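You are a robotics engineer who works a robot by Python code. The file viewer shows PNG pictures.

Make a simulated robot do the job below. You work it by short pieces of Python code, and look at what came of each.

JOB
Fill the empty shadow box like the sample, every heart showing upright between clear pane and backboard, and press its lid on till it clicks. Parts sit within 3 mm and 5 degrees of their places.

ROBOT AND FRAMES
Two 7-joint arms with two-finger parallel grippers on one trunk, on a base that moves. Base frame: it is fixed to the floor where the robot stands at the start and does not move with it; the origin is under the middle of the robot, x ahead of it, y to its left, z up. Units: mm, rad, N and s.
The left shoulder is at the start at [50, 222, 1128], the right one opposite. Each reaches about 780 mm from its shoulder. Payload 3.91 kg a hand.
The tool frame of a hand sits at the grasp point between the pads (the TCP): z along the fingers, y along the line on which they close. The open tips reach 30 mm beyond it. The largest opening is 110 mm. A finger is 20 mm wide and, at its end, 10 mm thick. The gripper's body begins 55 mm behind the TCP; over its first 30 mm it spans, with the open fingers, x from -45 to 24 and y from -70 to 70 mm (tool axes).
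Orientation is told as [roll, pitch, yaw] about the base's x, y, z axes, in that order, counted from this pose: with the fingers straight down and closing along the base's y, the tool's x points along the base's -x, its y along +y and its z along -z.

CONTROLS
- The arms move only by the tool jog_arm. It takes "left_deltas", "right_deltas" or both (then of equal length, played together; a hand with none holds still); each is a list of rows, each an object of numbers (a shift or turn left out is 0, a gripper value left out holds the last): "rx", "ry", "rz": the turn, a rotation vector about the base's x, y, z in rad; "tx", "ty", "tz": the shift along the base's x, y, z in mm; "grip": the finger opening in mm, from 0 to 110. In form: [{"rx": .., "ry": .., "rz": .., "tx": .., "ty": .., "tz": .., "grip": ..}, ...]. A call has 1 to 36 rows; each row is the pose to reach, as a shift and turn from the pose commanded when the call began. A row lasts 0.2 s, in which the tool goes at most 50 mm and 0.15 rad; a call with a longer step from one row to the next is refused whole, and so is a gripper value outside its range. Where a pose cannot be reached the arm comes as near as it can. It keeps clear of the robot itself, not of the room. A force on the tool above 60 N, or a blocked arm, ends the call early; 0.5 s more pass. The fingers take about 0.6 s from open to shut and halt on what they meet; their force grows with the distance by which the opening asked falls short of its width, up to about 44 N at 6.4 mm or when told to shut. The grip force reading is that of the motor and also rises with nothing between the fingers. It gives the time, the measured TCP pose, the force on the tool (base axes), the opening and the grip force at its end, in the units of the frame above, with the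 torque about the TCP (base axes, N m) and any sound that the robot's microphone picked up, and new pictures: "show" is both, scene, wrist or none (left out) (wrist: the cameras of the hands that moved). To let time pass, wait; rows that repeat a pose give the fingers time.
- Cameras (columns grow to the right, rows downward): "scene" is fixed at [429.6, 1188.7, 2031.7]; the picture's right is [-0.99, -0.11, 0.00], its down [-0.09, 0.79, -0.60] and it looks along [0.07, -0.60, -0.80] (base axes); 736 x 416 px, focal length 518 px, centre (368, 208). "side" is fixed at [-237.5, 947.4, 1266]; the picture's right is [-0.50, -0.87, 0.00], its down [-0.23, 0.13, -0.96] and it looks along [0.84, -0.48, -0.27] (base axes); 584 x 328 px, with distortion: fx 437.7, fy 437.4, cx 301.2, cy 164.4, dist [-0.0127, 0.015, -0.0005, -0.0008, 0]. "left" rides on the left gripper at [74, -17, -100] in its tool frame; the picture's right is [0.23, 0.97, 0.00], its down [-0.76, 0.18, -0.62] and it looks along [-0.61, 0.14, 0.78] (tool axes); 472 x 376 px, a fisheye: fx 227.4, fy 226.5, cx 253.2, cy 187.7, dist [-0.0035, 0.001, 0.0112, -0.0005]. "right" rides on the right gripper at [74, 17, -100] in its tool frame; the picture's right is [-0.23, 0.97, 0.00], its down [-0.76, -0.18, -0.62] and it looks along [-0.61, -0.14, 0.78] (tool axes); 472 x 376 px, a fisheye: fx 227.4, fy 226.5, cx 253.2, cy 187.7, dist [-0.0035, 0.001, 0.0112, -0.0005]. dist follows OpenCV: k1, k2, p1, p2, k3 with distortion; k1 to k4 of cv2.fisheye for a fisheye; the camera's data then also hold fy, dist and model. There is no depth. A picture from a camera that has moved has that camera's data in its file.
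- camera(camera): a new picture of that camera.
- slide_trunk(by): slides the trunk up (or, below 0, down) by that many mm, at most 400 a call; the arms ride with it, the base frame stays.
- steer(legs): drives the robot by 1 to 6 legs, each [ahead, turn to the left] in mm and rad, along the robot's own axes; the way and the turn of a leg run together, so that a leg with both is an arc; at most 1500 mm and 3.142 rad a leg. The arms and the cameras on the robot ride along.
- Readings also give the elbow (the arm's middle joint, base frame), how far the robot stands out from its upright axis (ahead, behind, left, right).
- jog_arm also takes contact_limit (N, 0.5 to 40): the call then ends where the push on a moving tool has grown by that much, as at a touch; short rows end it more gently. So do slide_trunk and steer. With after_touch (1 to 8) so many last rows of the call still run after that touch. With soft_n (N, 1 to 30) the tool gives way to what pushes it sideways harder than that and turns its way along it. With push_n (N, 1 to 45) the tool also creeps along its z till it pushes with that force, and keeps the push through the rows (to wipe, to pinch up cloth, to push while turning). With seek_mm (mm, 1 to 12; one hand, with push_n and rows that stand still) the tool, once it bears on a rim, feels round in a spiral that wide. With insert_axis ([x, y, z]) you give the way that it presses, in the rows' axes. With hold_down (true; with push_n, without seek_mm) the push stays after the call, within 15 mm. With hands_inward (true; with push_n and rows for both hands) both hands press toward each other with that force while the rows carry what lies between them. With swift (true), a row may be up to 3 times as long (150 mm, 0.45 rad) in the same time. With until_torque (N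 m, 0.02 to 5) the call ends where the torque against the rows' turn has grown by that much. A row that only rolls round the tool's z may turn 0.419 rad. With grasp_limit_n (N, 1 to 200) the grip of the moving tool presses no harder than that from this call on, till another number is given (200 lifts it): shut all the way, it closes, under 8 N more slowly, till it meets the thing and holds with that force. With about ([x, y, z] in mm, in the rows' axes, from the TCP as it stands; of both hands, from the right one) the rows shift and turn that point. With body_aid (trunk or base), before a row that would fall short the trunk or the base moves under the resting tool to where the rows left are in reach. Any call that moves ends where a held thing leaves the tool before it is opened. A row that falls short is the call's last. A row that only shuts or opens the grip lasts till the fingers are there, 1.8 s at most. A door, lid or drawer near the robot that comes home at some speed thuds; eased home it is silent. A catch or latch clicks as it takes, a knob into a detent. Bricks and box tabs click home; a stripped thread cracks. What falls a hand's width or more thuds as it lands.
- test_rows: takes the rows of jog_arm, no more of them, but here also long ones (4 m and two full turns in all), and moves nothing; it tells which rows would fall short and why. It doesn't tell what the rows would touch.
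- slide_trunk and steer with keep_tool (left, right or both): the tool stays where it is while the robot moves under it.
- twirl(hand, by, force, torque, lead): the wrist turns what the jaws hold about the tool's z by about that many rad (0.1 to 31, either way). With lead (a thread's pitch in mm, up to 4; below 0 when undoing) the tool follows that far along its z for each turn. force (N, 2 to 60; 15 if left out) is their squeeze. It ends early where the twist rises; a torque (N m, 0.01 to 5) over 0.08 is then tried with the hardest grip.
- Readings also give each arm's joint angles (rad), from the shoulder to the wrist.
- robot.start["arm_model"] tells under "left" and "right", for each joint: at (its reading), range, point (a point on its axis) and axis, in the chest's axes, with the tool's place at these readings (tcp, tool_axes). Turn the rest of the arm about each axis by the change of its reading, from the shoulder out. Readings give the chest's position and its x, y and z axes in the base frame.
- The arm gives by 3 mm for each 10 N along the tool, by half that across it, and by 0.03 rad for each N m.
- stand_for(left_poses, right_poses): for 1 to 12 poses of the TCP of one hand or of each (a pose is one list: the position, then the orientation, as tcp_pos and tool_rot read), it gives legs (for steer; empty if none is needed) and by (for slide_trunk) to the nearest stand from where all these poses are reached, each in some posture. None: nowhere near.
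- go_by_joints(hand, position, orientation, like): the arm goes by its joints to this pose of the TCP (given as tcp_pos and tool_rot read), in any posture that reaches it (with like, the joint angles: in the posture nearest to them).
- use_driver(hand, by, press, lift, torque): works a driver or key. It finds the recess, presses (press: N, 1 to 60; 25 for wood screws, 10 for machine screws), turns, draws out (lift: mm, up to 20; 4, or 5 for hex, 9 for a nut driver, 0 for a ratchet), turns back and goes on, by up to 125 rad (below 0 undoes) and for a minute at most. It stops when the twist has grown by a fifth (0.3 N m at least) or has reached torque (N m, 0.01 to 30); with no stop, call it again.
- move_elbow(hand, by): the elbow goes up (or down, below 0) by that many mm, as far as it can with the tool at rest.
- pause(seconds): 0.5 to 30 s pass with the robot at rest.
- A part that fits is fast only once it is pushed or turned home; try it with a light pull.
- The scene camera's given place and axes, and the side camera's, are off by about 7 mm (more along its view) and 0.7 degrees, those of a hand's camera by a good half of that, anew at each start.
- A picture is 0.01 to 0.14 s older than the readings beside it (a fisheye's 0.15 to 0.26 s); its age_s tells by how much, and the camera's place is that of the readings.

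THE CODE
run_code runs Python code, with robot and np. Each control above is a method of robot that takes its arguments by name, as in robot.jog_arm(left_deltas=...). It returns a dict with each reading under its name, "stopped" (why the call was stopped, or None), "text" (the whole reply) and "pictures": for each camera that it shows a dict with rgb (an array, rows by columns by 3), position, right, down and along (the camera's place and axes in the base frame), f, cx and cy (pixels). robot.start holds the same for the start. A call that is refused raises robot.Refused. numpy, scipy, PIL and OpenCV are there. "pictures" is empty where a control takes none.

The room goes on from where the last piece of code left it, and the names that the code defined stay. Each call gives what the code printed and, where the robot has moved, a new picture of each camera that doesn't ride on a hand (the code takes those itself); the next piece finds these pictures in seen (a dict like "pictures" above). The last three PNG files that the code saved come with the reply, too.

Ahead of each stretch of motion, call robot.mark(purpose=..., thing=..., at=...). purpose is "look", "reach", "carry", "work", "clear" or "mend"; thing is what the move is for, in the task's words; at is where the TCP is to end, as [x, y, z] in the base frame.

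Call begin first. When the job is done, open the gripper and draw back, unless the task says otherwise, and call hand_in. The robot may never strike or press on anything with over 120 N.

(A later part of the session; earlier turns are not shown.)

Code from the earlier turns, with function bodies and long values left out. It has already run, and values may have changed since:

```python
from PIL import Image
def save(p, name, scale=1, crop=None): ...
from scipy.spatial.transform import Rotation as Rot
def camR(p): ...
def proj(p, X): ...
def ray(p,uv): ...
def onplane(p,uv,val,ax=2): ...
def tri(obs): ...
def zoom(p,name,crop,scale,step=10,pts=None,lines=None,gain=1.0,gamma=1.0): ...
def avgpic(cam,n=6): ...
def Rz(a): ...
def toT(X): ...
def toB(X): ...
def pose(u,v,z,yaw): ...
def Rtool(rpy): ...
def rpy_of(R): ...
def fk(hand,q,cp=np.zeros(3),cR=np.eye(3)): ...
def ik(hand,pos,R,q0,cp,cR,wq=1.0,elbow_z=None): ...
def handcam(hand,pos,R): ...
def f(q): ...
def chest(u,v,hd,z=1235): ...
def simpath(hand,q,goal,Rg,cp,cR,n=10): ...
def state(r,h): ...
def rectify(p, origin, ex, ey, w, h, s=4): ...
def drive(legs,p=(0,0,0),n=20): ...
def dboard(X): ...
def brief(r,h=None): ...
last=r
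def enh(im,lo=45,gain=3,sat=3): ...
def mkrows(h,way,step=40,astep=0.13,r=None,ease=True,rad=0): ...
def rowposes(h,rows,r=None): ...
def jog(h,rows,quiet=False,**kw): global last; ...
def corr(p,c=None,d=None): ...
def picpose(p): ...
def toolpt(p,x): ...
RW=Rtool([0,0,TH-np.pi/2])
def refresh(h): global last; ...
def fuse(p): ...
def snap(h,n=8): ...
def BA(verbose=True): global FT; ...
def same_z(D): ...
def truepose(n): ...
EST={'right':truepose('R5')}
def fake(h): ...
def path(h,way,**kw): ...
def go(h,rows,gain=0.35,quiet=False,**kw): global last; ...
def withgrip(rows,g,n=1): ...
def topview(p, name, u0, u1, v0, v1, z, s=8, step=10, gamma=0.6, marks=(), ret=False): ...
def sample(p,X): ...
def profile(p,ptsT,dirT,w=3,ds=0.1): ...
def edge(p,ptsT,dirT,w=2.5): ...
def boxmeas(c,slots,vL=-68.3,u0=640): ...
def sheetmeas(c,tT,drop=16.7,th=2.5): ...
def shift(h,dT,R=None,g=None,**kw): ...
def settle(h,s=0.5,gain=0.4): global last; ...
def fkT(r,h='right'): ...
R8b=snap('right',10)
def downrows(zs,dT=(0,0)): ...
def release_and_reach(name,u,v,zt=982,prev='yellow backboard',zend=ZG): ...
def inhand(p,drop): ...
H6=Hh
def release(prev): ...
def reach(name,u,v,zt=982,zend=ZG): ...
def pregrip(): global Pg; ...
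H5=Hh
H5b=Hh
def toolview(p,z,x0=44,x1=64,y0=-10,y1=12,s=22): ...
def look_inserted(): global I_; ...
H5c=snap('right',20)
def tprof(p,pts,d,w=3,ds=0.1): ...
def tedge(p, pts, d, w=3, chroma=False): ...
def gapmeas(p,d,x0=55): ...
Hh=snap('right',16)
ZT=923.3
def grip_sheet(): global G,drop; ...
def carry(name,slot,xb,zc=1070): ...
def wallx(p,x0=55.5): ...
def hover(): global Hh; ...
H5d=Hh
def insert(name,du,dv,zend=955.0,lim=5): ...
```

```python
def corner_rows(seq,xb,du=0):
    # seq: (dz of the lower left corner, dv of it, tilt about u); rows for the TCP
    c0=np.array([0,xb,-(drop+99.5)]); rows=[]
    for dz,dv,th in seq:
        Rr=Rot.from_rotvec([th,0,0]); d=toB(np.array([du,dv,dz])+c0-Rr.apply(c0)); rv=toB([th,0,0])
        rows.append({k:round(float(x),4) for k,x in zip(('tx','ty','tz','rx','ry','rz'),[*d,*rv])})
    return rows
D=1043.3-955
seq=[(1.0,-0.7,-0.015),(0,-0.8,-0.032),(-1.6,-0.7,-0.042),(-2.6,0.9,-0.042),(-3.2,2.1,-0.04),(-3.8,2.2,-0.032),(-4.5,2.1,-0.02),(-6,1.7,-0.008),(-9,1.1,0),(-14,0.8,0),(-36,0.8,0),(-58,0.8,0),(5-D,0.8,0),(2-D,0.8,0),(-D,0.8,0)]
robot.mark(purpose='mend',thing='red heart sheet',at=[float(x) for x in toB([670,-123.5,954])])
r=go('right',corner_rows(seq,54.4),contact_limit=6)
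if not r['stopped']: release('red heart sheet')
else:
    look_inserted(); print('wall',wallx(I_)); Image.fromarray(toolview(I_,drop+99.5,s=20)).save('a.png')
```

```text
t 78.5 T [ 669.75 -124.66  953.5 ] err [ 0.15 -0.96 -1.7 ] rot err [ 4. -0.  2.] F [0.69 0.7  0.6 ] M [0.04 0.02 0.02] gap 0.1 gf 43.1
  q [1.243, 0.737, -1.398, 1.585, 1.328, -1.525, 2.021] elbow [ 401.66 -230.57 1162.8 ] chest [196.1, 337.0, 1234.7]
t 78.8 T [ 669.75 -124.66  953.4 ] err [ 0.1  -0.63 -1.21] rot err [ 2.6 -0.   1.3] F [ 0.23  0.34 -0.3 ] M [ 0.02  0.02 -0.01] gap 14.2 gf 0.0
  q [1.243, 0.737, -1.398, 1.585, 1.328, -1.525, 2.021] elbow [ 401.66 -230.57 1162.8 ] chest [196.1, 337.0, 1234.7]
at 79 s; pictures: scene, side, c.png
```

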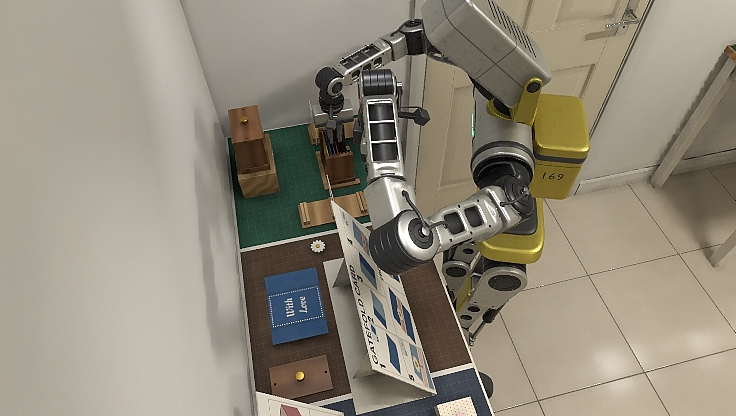

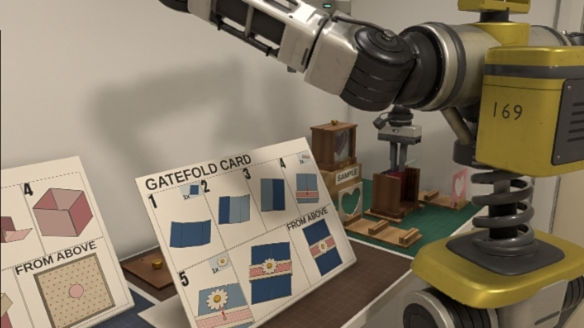

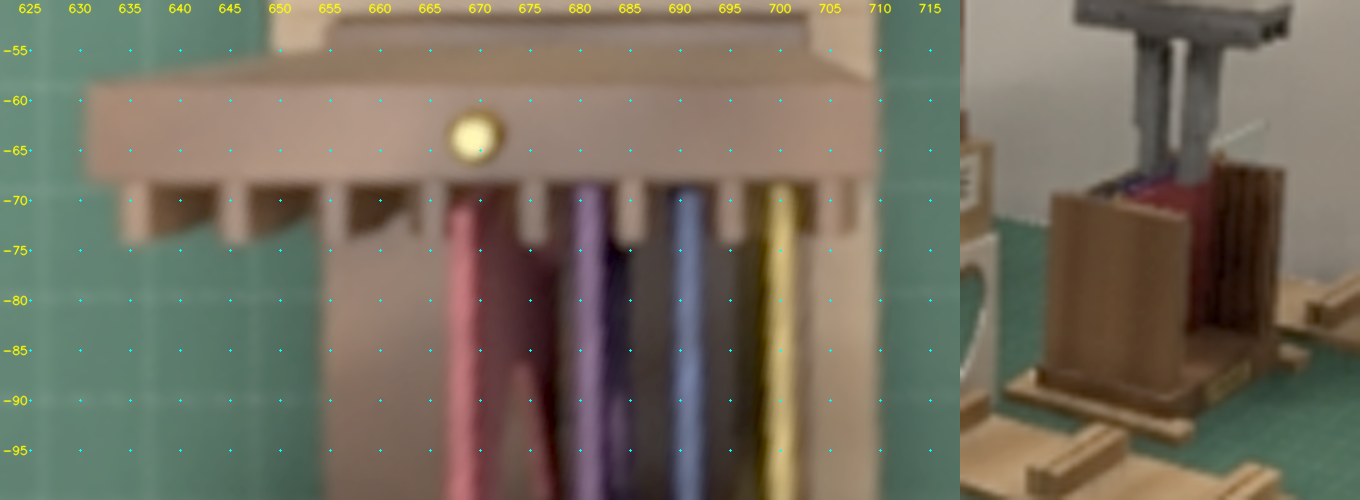

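```python
r=reach('pink heart sheet',546.3,-286.8); pregrip()
zoom(avgpic('side',6),'b.png',(360,150,430,228),8,gamma=0.7,step=0)
```

```text
[[670.0, -124.0, 969.0], [660.0, -138.0, 981.0], [642.0, -160.0, 982.0], [625.0, -183.0, 982.0], [607.0, -207.0, 982.0], [589.0, -230.0, 982.0], [572.0, -253.0, 982.0], [555.0, -275.0, 981.0], [547.0, -286.0, 965.0], [546.0, -287.0, 937.0], [546.0, -287.0, 928.0]]
t 81.4 T [ 546.86 -287.38  926.8 ] err [ 0.56 -0.58 -1.2 ] rot err [ 2.01  3.94 -0.15] F [-0.09  0.03  0.2 ] M [-0.02 -0.    0.02] gap 26.5 gf 0.0
  q [1.157, 1.215, -1.428, 1.604, 1.422, -1.337, 1.583] elbow [ 269.34 -271.73 1188.  ] chest [195.1, 336.3, 1233.9]
[ 547.23 -286.86  927.33] [ 545.09 -287.33  925.88]
at 81 s; pictures: scene, side, a.png, b.png
```

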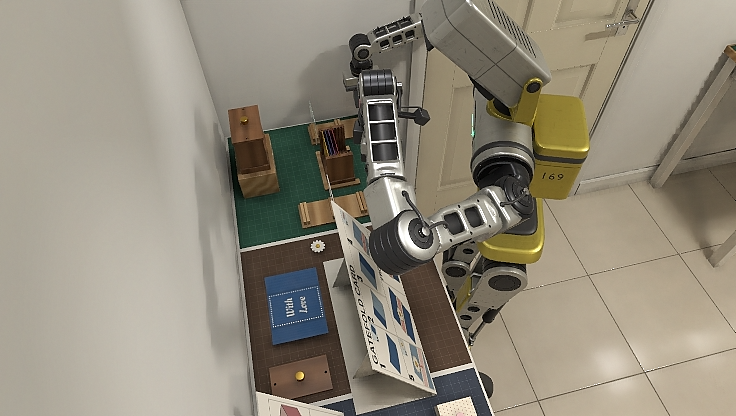

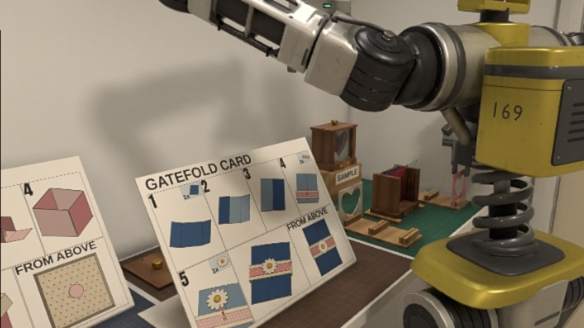

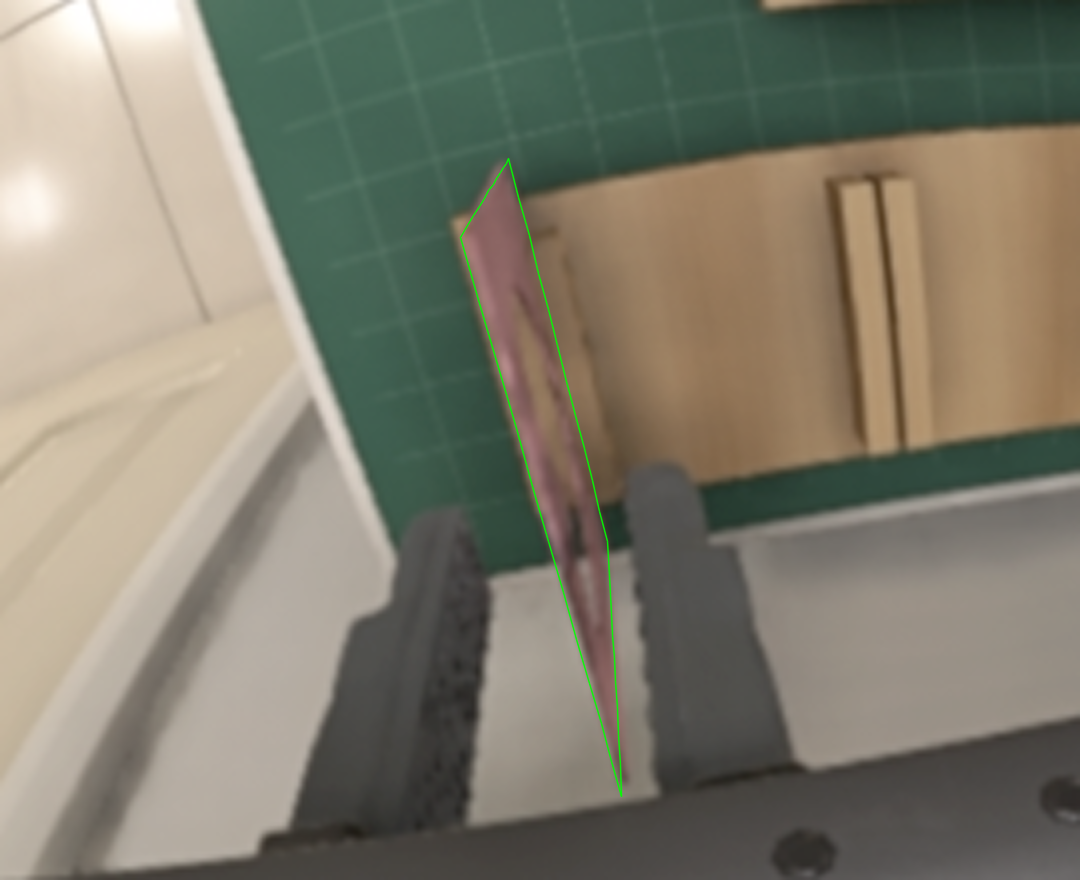

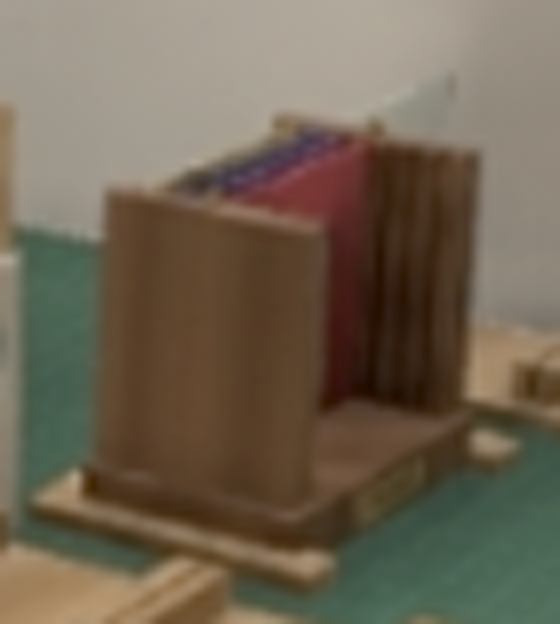

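```python
grip_sheet()
```

```text
t 81.9 T [ 546.64 -287.4   926.8 ] err [ 0.14 -0.4  -0.78] rot err [ 1.31  3.56 -0.1 ] F [-1.16 -0.53  1.1 ] M [ 0.01 -0.01  0.  ] gap 0.3 gf 43.8
  q [1.157, 1.216, -1.428, 1.604, 1.421, -1.337, 1.583] elbow [ 269.34 -271.73 1188.  ] chest [195.1, 336.4, 1233.9]
[ 546.98 -286.85  927.35] drop 17.99960337939774
at 82 s; pictures: scene, side, a.png
```

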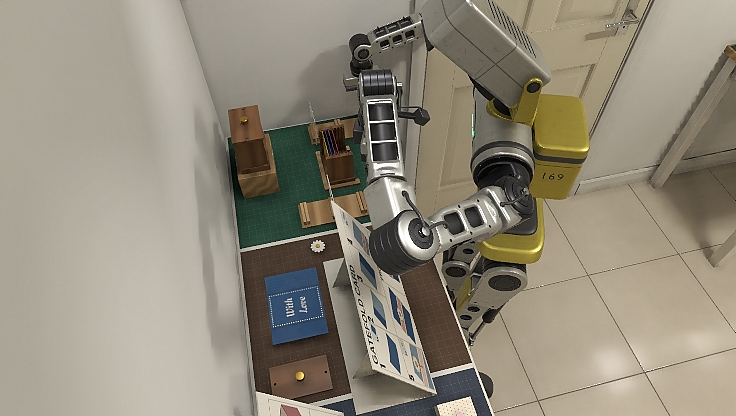

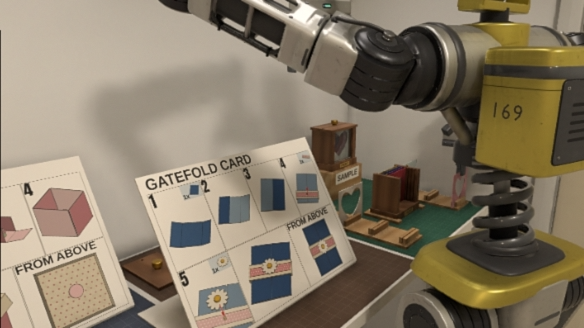

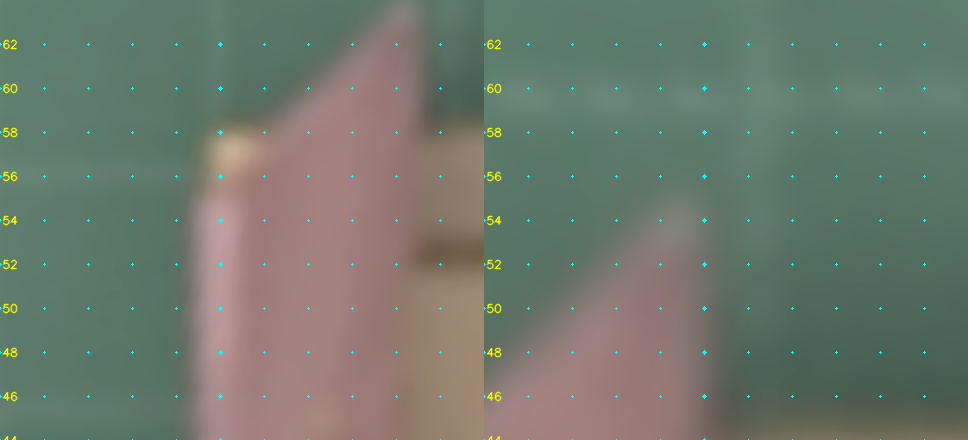

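```python
ZR=924.2; TILT=-0.045
def carry(name,slot,xb,zc=1072):
    Rr=Rot.from_rotvec([TILT,0,0]); cT=np.array([639.8+10*(slot-1),-68.3-2.2,ZR+4])
    u,v,z=cT-Rr.apply([0,xb,-(drop+99.5)]); Rg=Rot.from_rotvec(toB([TILT,0,0])).as_matrix()@RW
    robot.mark(purpose='carry',thing=name,at=[float(x) for x in toB([u,-69-xb,954])])
    t=toT(EST['right'][0])
    e=np.array([u-t[0],v-t[1]]); e/=np.linalg.norm(e)
    rows=path('right',[(toB([t[0],t[1],zc]),RW,None),(toB([u-10*e[0],v-10*e[1],zc]),Rg,None),(toB([u,v,z+10]),None,None)],step=38,rad=30)
    b=rows[-1]; rows+=[dict(b,tz=b['tz']-k) for k in (5,8.3,10)]
    tr=robot.test_rows(right_deltas=rows)['text']
    if tr!='every row is in reach': print(tr); return
    r=go('right',rows)
    if not r['stopped']: settle('right')
def hover(xb):
    global Hh,HG,HZ
    Hh=snap('right',16); t=toT(picpose(Hh)[0]); cT=toT(toolpt(Hh,[xb,-0.5,drop+99.5]))
    c=corr(Hh)
    s,pr=profile(c,[(u,-68.3,ZT) for u in np.arange(637,643.1,0.5)]+[(u,-68.3,ZT) for u in np.arange(647,min(653.1,cT[0]-5),0.5)],(0,1,0),3)
    a=pr[:5].mean(0); b=pr[-5:].mean(0); f=(pr-b)@(a-b)/((a-b)@(a-b)); w=-68.3+s[np.where(f>0.5)[0][-1]]
    HG=w-cT[1]; HZ=cT[2]+(fkT(last)[2]-t[2])/3-ZR
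    print(t,fkT(last),'corner',cT,'wall',w,'gap',HG,'above',HZ)
    a=topview(c,'',626,714,-82,-54,ZT,11,5,marks=[cT],ret=True); b=toolview(Hh,drop+99.5,s=15.4)
    Image.fromarray(np.hstack([a[:305],b[:305]])).save('a.png')
carry('pink heart sheet',3,55.2); hover(55.2); H3=Hh
```

```text
t 85.0 T [ 660.04 -119.23 1050.  ] err [0.24 1.13 1.94] rot err [ 1.98 -1.04 -4.06] F [0.17 0.47 0.8 ] M [ 0.    0.   -0.02] gap 0.3 gf 42.9
  q [1.417, 0.764, -1.346, 1.7, 1.438, -1.724, 2.103] elbow [ 406.65 -236.91 1204.3 ] chest [195.2, 336.3, 1233.5]
settled [ 659.88 -119.38 1050.  ] F [ 0.1   0.28 -0.9 ] q [1.417, 0.764, -1.344, 1.702, 1.438, -1.724, 2.103] [195.1, 336.3, 1233.5]
[ 659.56 -119.35 1050.05] [ 658.14 -119.42 1049.35] corner [659.2  -69.03 930.38] wall -69.1 gap -0.06590366941746595 above 5.948239420652726
at 85 s; pictures: scene, side, a.png
```

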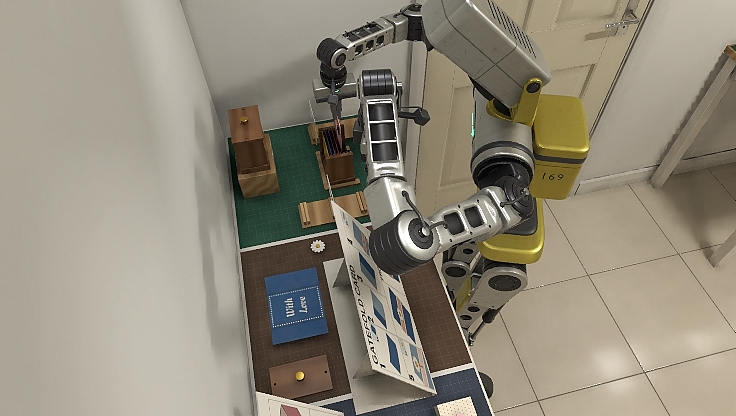

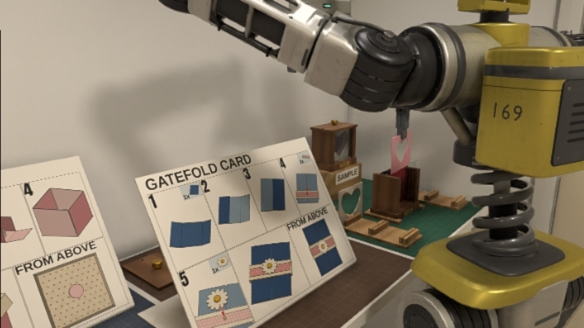

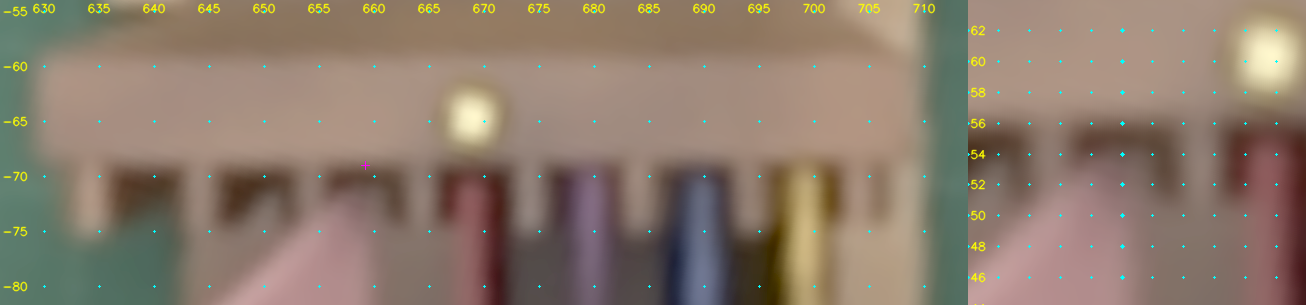

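```python
def insert(name,xb,gap,above,du=0,zend=955.3):
    h=above-0.6; T=-TILT
    e=gap-1.7; s=gap+1.1; f=gap-0.3
    Dz=(ZR+above)-(zend-drop-99.5)
    seq=[(-h*0.4,e,0),(-h*0.8,e,0),(-h-1.5,e,0),(-h-2.5,(e+s)/2,0),(-h-3.1,s,0.002),(-h-3.7,s,0.011),(-h-4.5,s,0.024),(-h-6,s-0.4,0.037),(-h-9,f+0.3,T),(-h-14,f,T),(-42,f,T),(-64,f,T),(5-Dz,f,T),(2-Dz,f,T),(-Dz,f,T)]
    c0=Rot.from_rotvec([TILT,0,0]).apply([0,xb,-(drop+99.5)]); rows=[]
    for dz,dv,th in seq:
        d=toB(np.array([du,dv,dz])+c0-Rot.from_rotvec([th,0,0]).apply(c0)); rv=toB([th,0,0])
        rows.append({k:round(float(x),4) for k,x in zip(('tx','ty','tz','rx','ry','rz'),[*d,*rv])})
    r=go('right',rows,contact_limit=6)
    if not r['stopped']: release(name)
    else:
        look_inserted(); print('wall',wallx(I_)); Image.fromarray(toolview(I_,drop+99.5,s=20)).save('a.png')
    return r
r=insert('pink heart sheet',55.2,0.25,HZ,du=-0.3)
```

```text
t 90.9 T [ 658.31 -126.16  955.  ] err [-1.27 -1.04  0.47] rot err [ 0.75 -5.48  4.39] F [1.12 3.   1.  ] M [ 0.13 -0.06  0.03] gap 0.3 gf 43.5
  q [1.229, 0.775, -1.386, 1.639, 1.325, -1.522, 2.035] elbow [ 391.99 -236.46 1163.  ] chest [195.0, 336.7, 1233.5]
t 91.6 T [ 659.48 -125.31  953.7 ] err [ 0.34  0.17 -1.  ] rot err [ 0.48 -3.56  0.85] F [0.22 0.02 0.  ] M [-0.02 -0.02 -0.03] gap 14.1 gf 0.2
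  q [1.229, 0.777, -1.386, 1.639, 1.325, -1.522, 2.032] elbow [ 389.77 -238.41 1162.5 ] chest [195.1, 336.4, 1233.5]
at 92 s; pictures: scene, side, c.png
```

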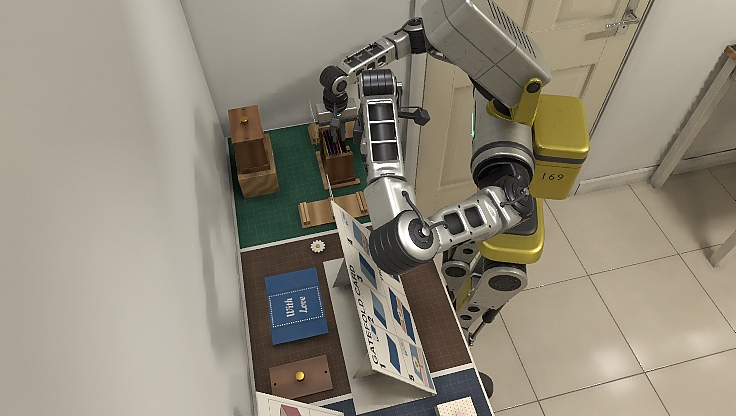

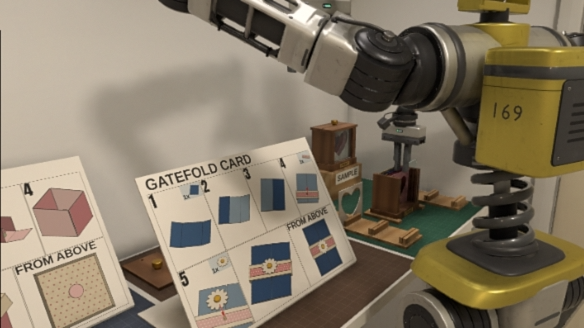

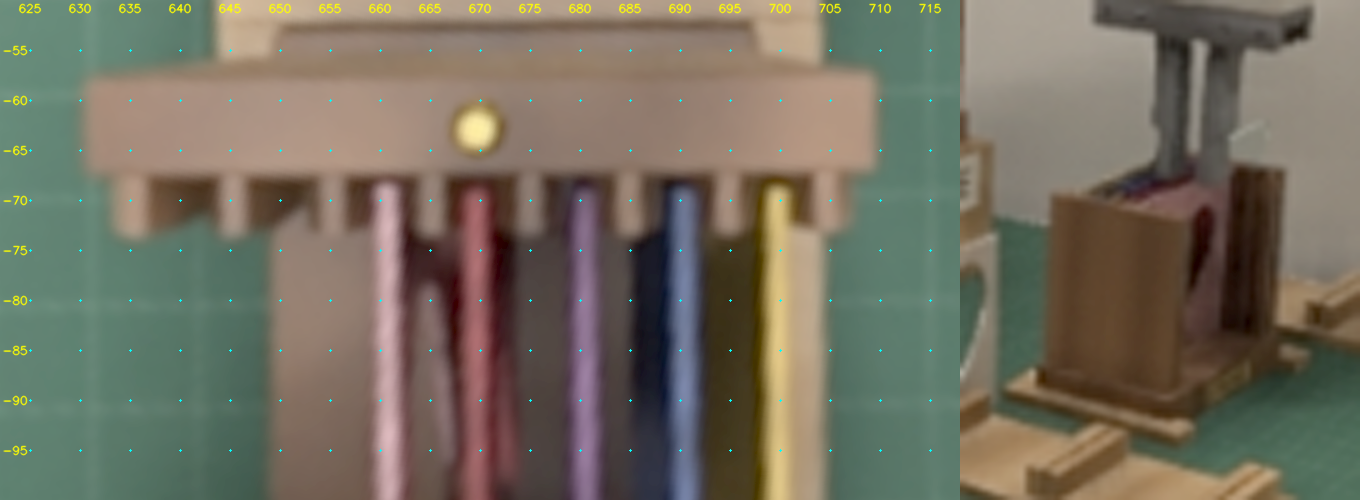

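```python
r=reach('white heart sheet',714.3,39.0); pregrip()
```

```text
[[659.0, -125.0, 969.0], [665.0, -110.0, 981.0], [673.0, -83.0, 982.0], [683.0, -55.0, 982.0], [692.0, -28.0, 982.0], [701.0, -0.0, 982.0], [710.0, 26.0, 981.0], [714.0, 38.0, 965.0], [714.0, 39.0, 937.0], [714.0, 39.0, 928.0]]
t 93.9 T [713.56  41.18 928.8 ] err [-0.74  2.18  0.8 ] rot err [ 1.02  6.95 -0.14] F [-0.14 -0.37  0.3 ] M [-0.03  0.    0.03] gap 25.3 gf 0.0
  q [1.216, 0.302, -1.463, 1.452, 1.241, -1.532, 2.325] elbow [ 493.75 -143.02 1134.8 ] chest [195.1, 336.3, 1234.0]
[713.52  41.19 929.04] [711.83  39.82 926.84]
at 94 s; pictures: scene, side, a.png
```

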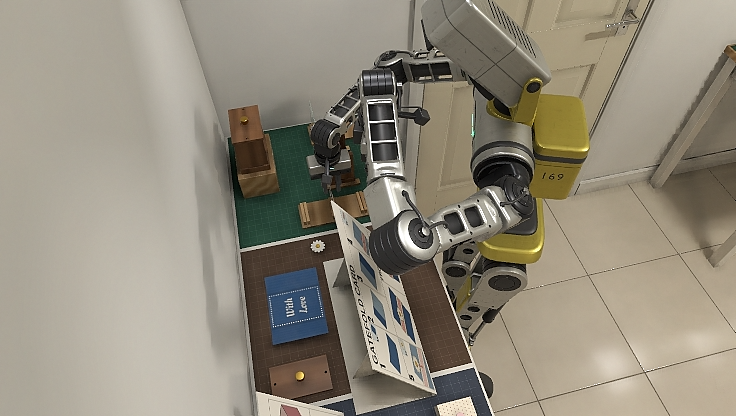

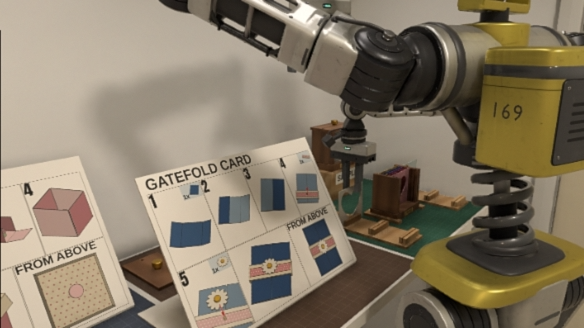

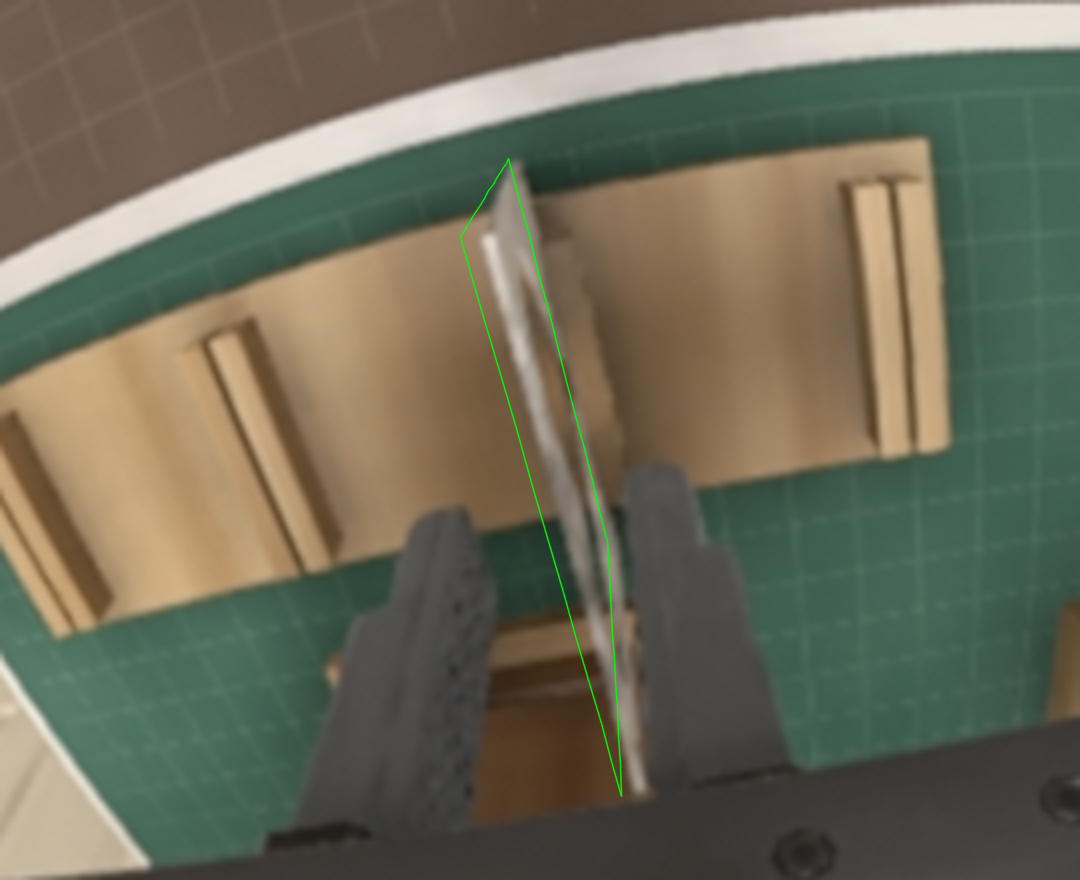

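```python
grip_sheet()
```

```text
t 94.5 T [713.99  40.92 928.9 ] err [-0.05  1.15  0.62] rot err [ 0.66  2.52 -0.09] F [ 0.55 -0.53 -0.2 ] M [-0.05 -0.05  0.02] gap 0.1 gf 42.8
  q [1.216, 0.302, -1.461, 1.452, 1.239, -1.532, 2.325] elbow [ 493.75 -143.02 1134.8 ] chest [195.2, 336.3, 1234.0]
[713.97  40.94 929.18] drop 19.675519481006177
at 95 s; pictures: scene, side, a.png
```

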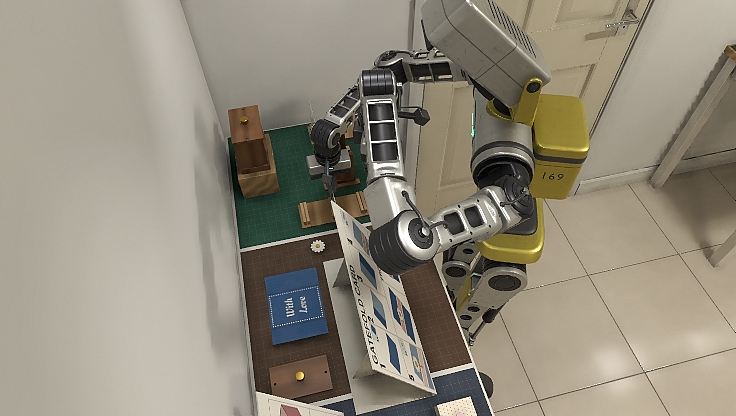

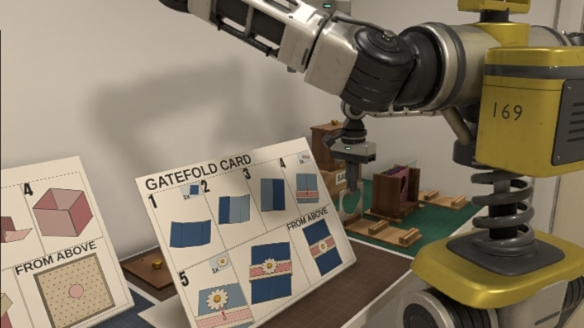

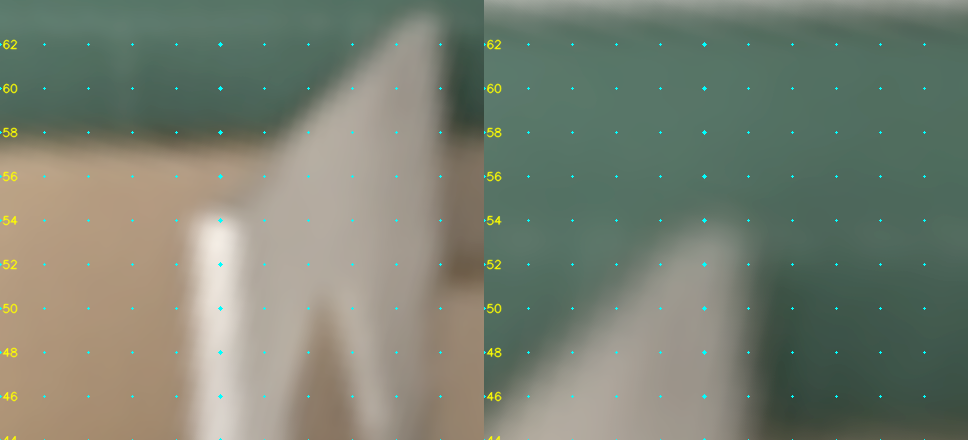

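```python
carry('white heart sheet',2,54.0); hover(54.0); H2=Hh
```

```text
t 97.6 T [ 651.39 -118.67 1051.  ] err [1.59 0.42 1.32] rot err [-2.01  0.04  1.91] F [ 0.3  -0.33 -0.6 ] M [-0.05  0.02  0.02] gap 0.1 gf 43.0
  q [1.398, 0.787, -1.321, 1.744, 1.429, -1.74, 2.114] elbow [ 397.44 -243.3  1201.7 ] chest [195.2, 336.4, 1233.8]
settled [ 651.3  -118.63 1050.9 ] F [ 0.14  0.37 -0.3 ] q [1.398, 0.787, -1.321, 1.744, 1.429, -1.74, 2.114] [195.1, 336.3, 1233.8]
[ 651.33 -118.86 1050.5 ] [ 649.09 -119.87 1050.07] corner [650.62 -70.52 928.92] wall -68.6 gap 1.9150262944655339 above 4.576511999930631
at 98 s; pictures: scene, side, a.png
```

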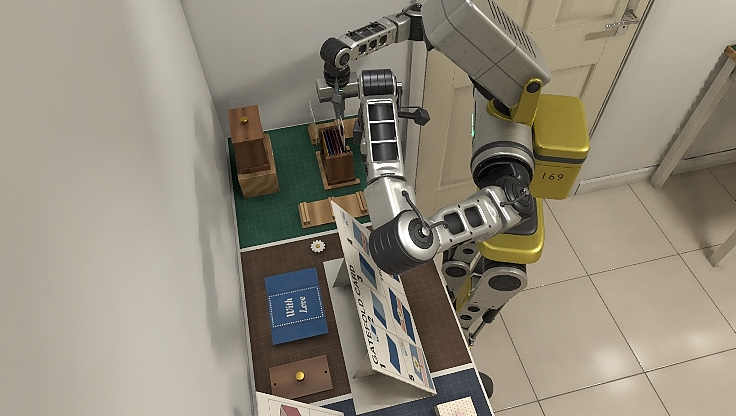

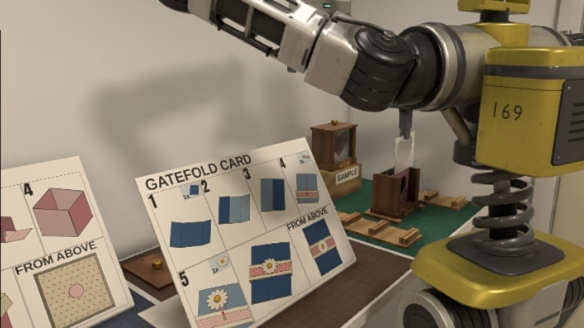

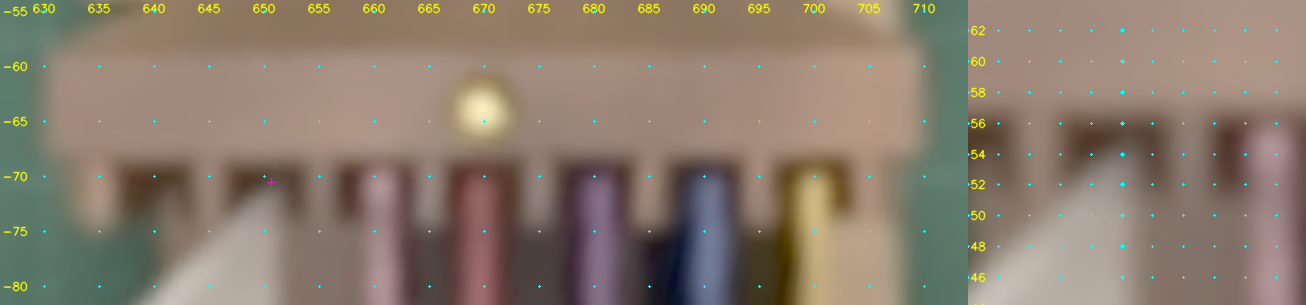

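```python
r=insert('white heart sheet',54.0,2.2,HZ,du=-0.9)
```

```text
t 103.6 T [ 649.35 -121.86  953.8 ] err [-0.48  0.48 -1.69] rot err [-3.81 -1.91  1.76] F [ 0.15  0.69 -0.7 ] M [0.01 0.01 0.01] gap 0.1 gf 43.1
  q [1.208, 0.794, -1.37, 1.686, 1.309, -1.538, 2.058] elbow [ 382.67 -241.42 1160.7 ] chest [195.1, 336.3, 1233.8]
t 104.2 T [ 649.35 -121.86  953.7 ] err [-0.31  0.31 -1.2 ] rot err [-2.47 -1.24  1.14] F [ 0.06  0.73 -0.5 ] M [-0.02  0.02  0.04] gap 14.2 gf 0.1
  q [1.206, 0.794, -1.368, 1.686, 1.309, -1.538, 2.058] elbow [ 385.05 -240.17 1160.2 ] chest [195.1, 336.3, 1233.8]
at 104 s; pictures: scene, side, c.png
```

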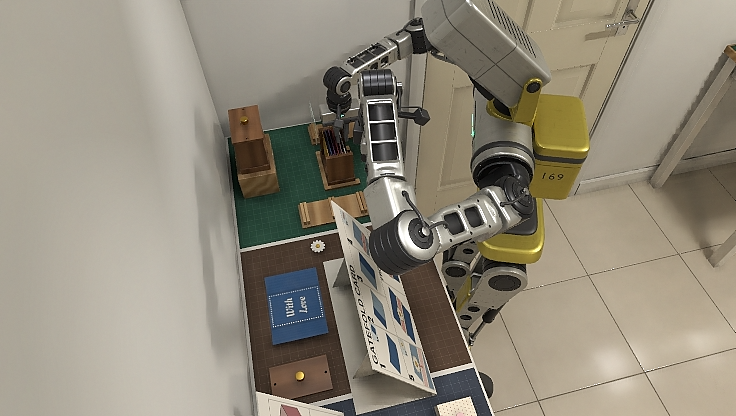

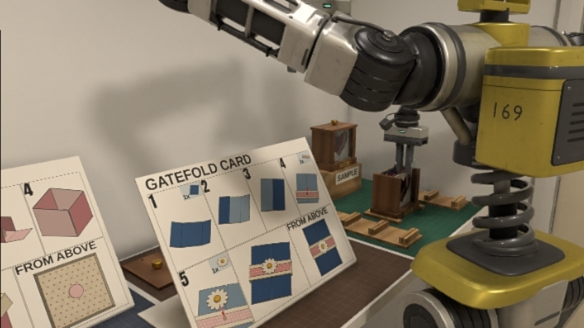

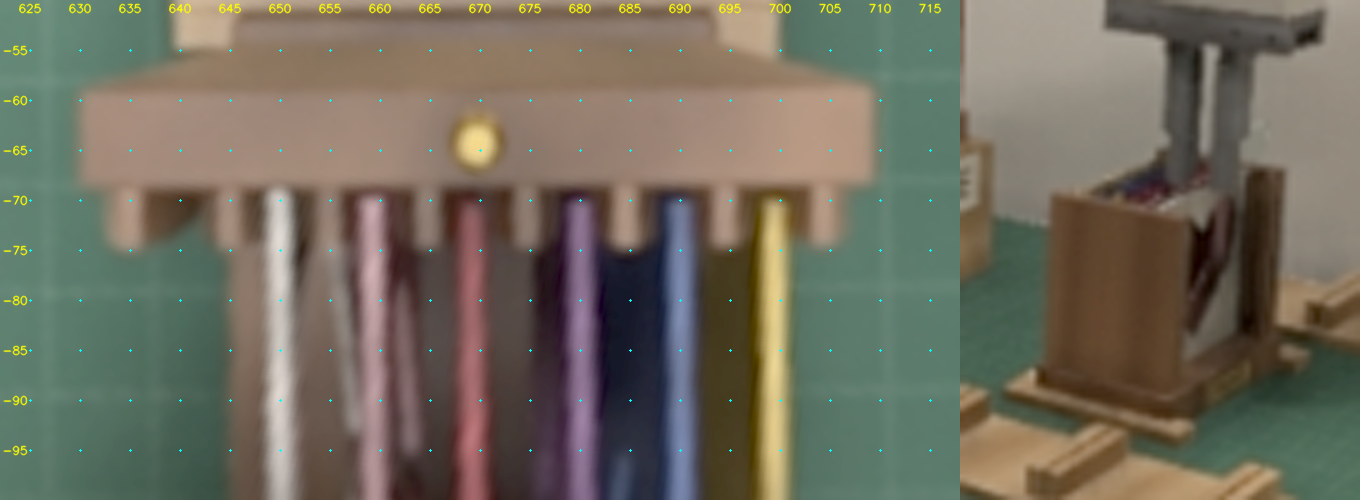

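```python
r=reach('clear pane',715.7,-286.7,zend=927.3); pregrip()
```

```text
[[650.0, -122.0, 969.0], [656.0, -138.0, 981.0], [667.0, -165.0, 982.0], [678.0, -192.0, 982.0], [689.0, -220.0, 982.0], [700.0, -247.0, 982.0], [710.0, -273.0, 981.0], [715.0, -286.0, 965.0], [716.0, -287.0, 936.0], [716.0, -287.0, 927.0]]
t 106.6 T [ 716.27 -288.43  927.5 ] err [ 0.57 -1.73  0.2 ] rot err [ 3.96  0.01 -6.16] F [ 0.71  0.48 -0.5 ] M [-0.01  0.04  0.01] gap 25.2 gf 0.0
  q [1.265, 0.578, -1.323, 0.75, 1.342, -1.438, 1.353] elbow [ 444.   -205.16 1160.  ] chest [195.2, 336.5, 1234.0]
[ 715.83 -287.88  927.66] [ 713.47 -289.22  927.42]
at 107 s; pictures: scene, side, a.png
```

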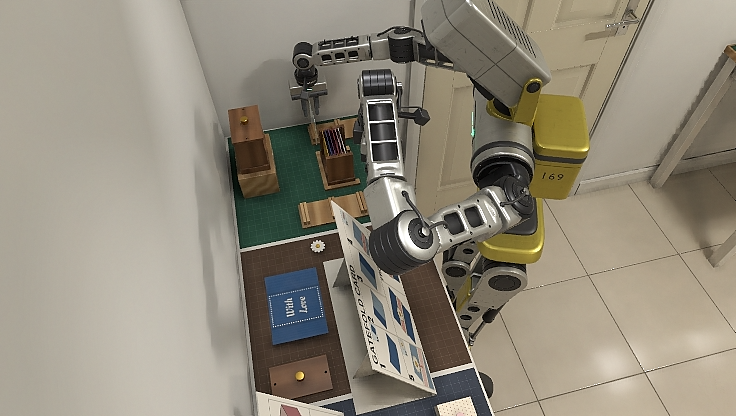

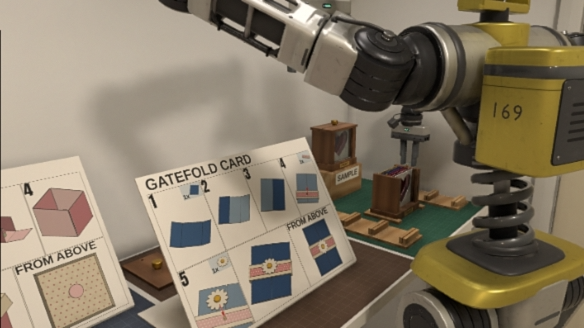

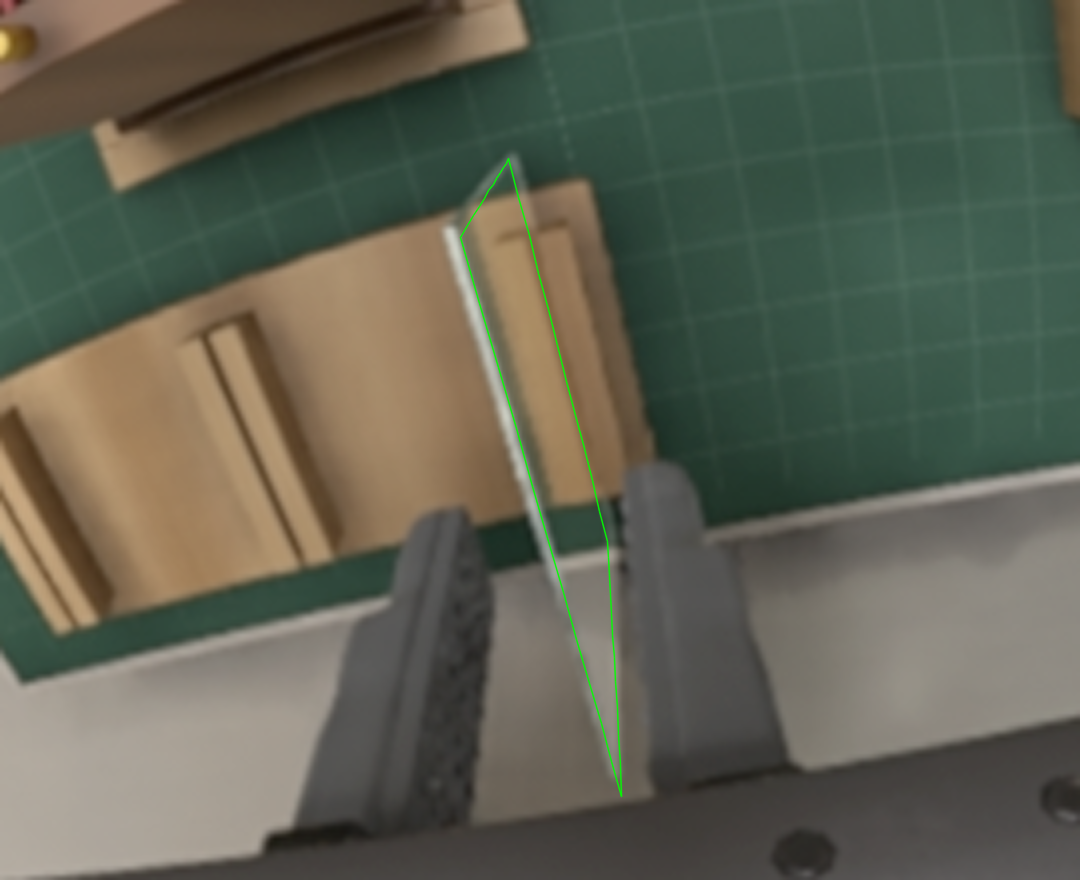

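```python
grip_sheet()
```

```text
t 107.1 T [ 716.1  -288.59  927.4 ] err [ 0.2  -1.28  0.03] rot err [ 0.57  0.02 -4.01] F [ 0.35  0.08 -0.2 ] M [-0.   -0.03  0.  ] gap 0.2 gf 42.9
  q [1.264, 0.578, -1.323, 0.752, 1.342, -1.436, 1.353] elbow [ 443.75 -207.84 1160.7 ] chest [195.2, 336.3, 1234.0]
[ 715.7  -288.05  927.57] drop 18.47977797047588
at 107 s; pictures: scene, side, a.png
```

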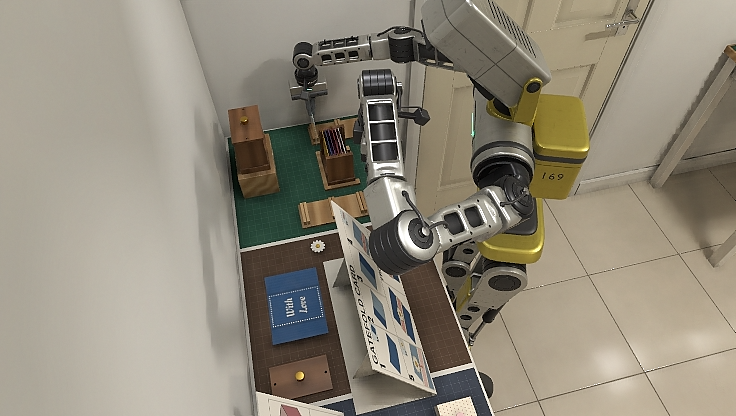

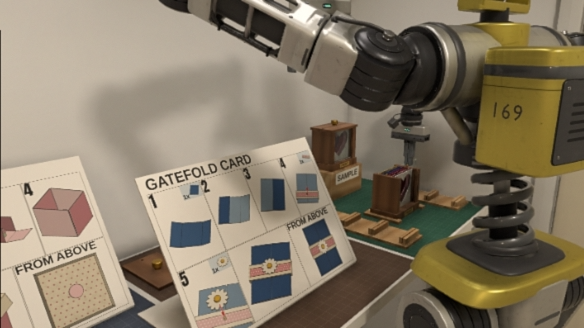

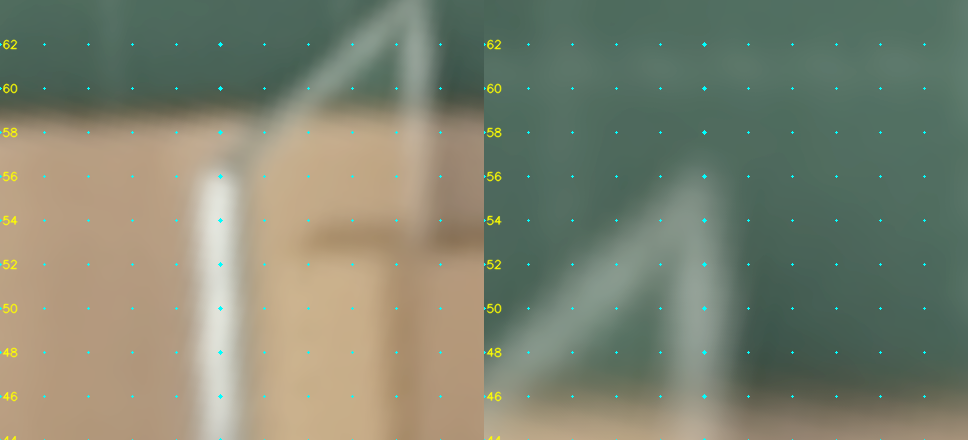

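```python
def hover(xb):
    global Hh,HG,HZ
    Hh=snap('right',16); t=toT(picpose(Hh)[0]); cT=toT(toolpt(Hh,[xb,-0.3,drop+99.5]))
    c=corr(Hh)
    HZ=cT[2]+(fkT(last)[2]-t[2])/3-ZR
    print(t,fkT(last),'corner',cT,'above',HZ)
    a=topview(c,'',626,690,-82,-54,ZT,16,2*2,marks=[cT],ret=True); b=toolview(Hh,drop+99.5,s=22.4)
    Image.fromarray(np.hstack([a[:445],b[:445]])).save('a.png')
carry('clear pane',1,56.1); hover(56.1); H1=Hh
```

```text
t 110.2 T [ 638.32 -121.37 1048.2 ] err [-1.48 -0.14 -0.38] rot err [ 0.99 -3.99  3.07] F [ 0.53  0.55 -0.7 ] M [ 0.02  0.02 -0.03] gap 0.2 gf 42.7
  q [1.377, 0.827, -1.307, 1.791, 1.429, -1.735, 2.117] elbow [ 385.11 -249.47 1200.1 ] chest [196.8, 337.0, 1235.4]
settled [ 638.54 -121.35 1048.3 ] F [-0.27  0.42 -0.3 ] q [1.377, 0.827, -1.307, 1.791, 1.429, -1.735, 2.117] [196.8, 337.0, 1235.4]
[ 638.39 -121.6  1049.04] [ 639.51 -122.54 1048.76] corner [638.31 -70.73 928.71] above 4.421178976819533
at 111 s; pictures: scene, side, a.png
```

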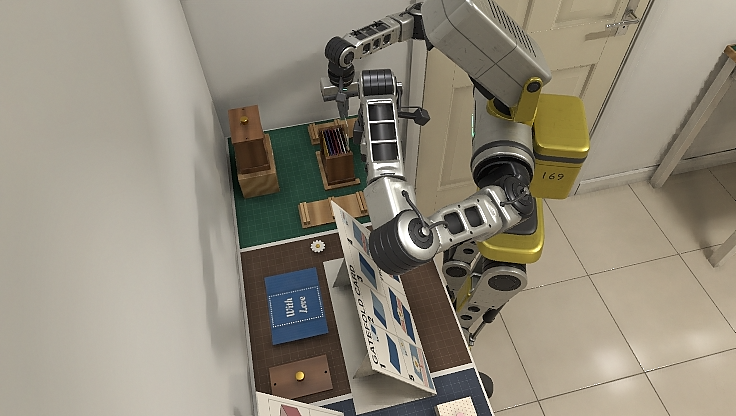

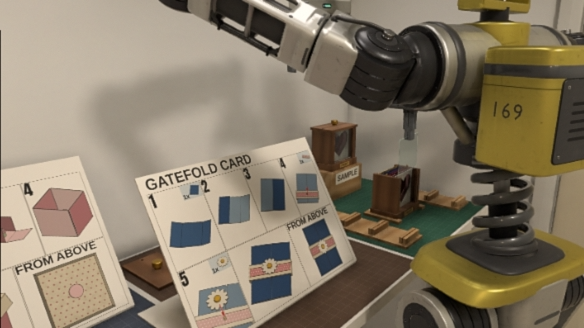

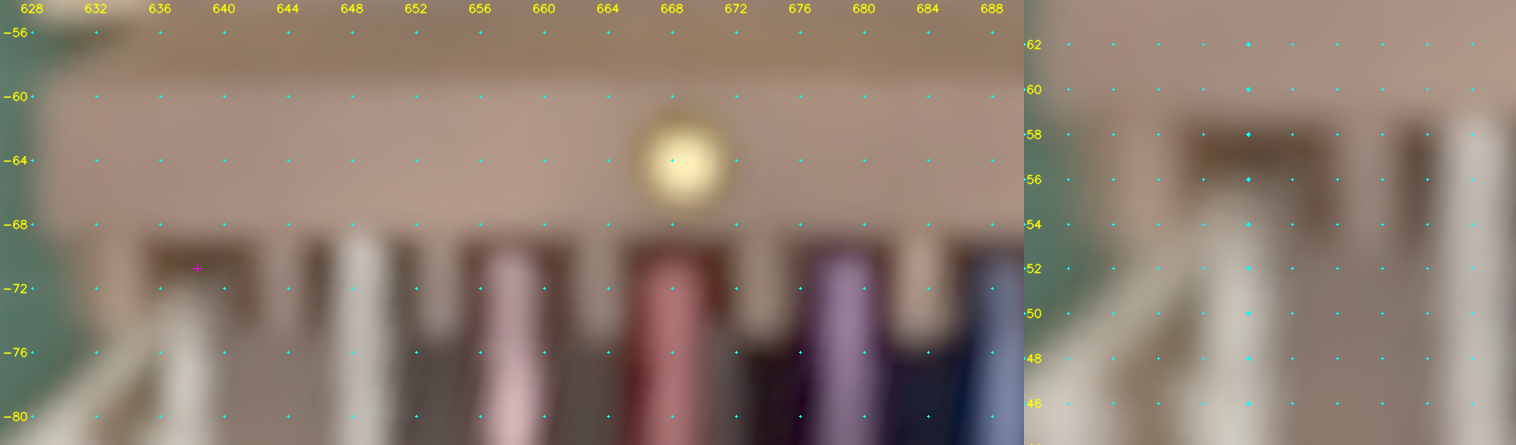

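```python
r=insert('clear pane',56.0,2.4,HZ,du=0.0)
```

```text
t 116.2 T [ 639.73 -124.46  955.4 ] err [0.74 0.11 0.71] rot err [-5.65  4.54  0.12] F [ 0.25 -1.05 -0.5 ] M [-0.04  0.01  0.  ] gap 0.2 gf 42.4
  q [1.211, 0.826, -1.384, 1.723, 1.318, -1.531, 2.065] elbow [ 378.23 -241.58 1160.9 ] chest [196.8, 337.0, 1235.7]
t 116.8 T [ 639.83 -124.49  955.4 ] err [0.58 0.04 0.46] rot err [-3.67  2.95  0.08] F [-0.55 -0.33  0.4 ] M [ 0.   -0.02 -0.04] gap 14.2 gf 0.1
  q [1.211, 0.826, -1.384, 1.723, 1.318, -1.531, 2.065] elbow [ 378.23 -241.58 1160.9 ] chest [196.7, 337.0, 1235.7]
at 117 s; pictures: scene, side, c.png
```

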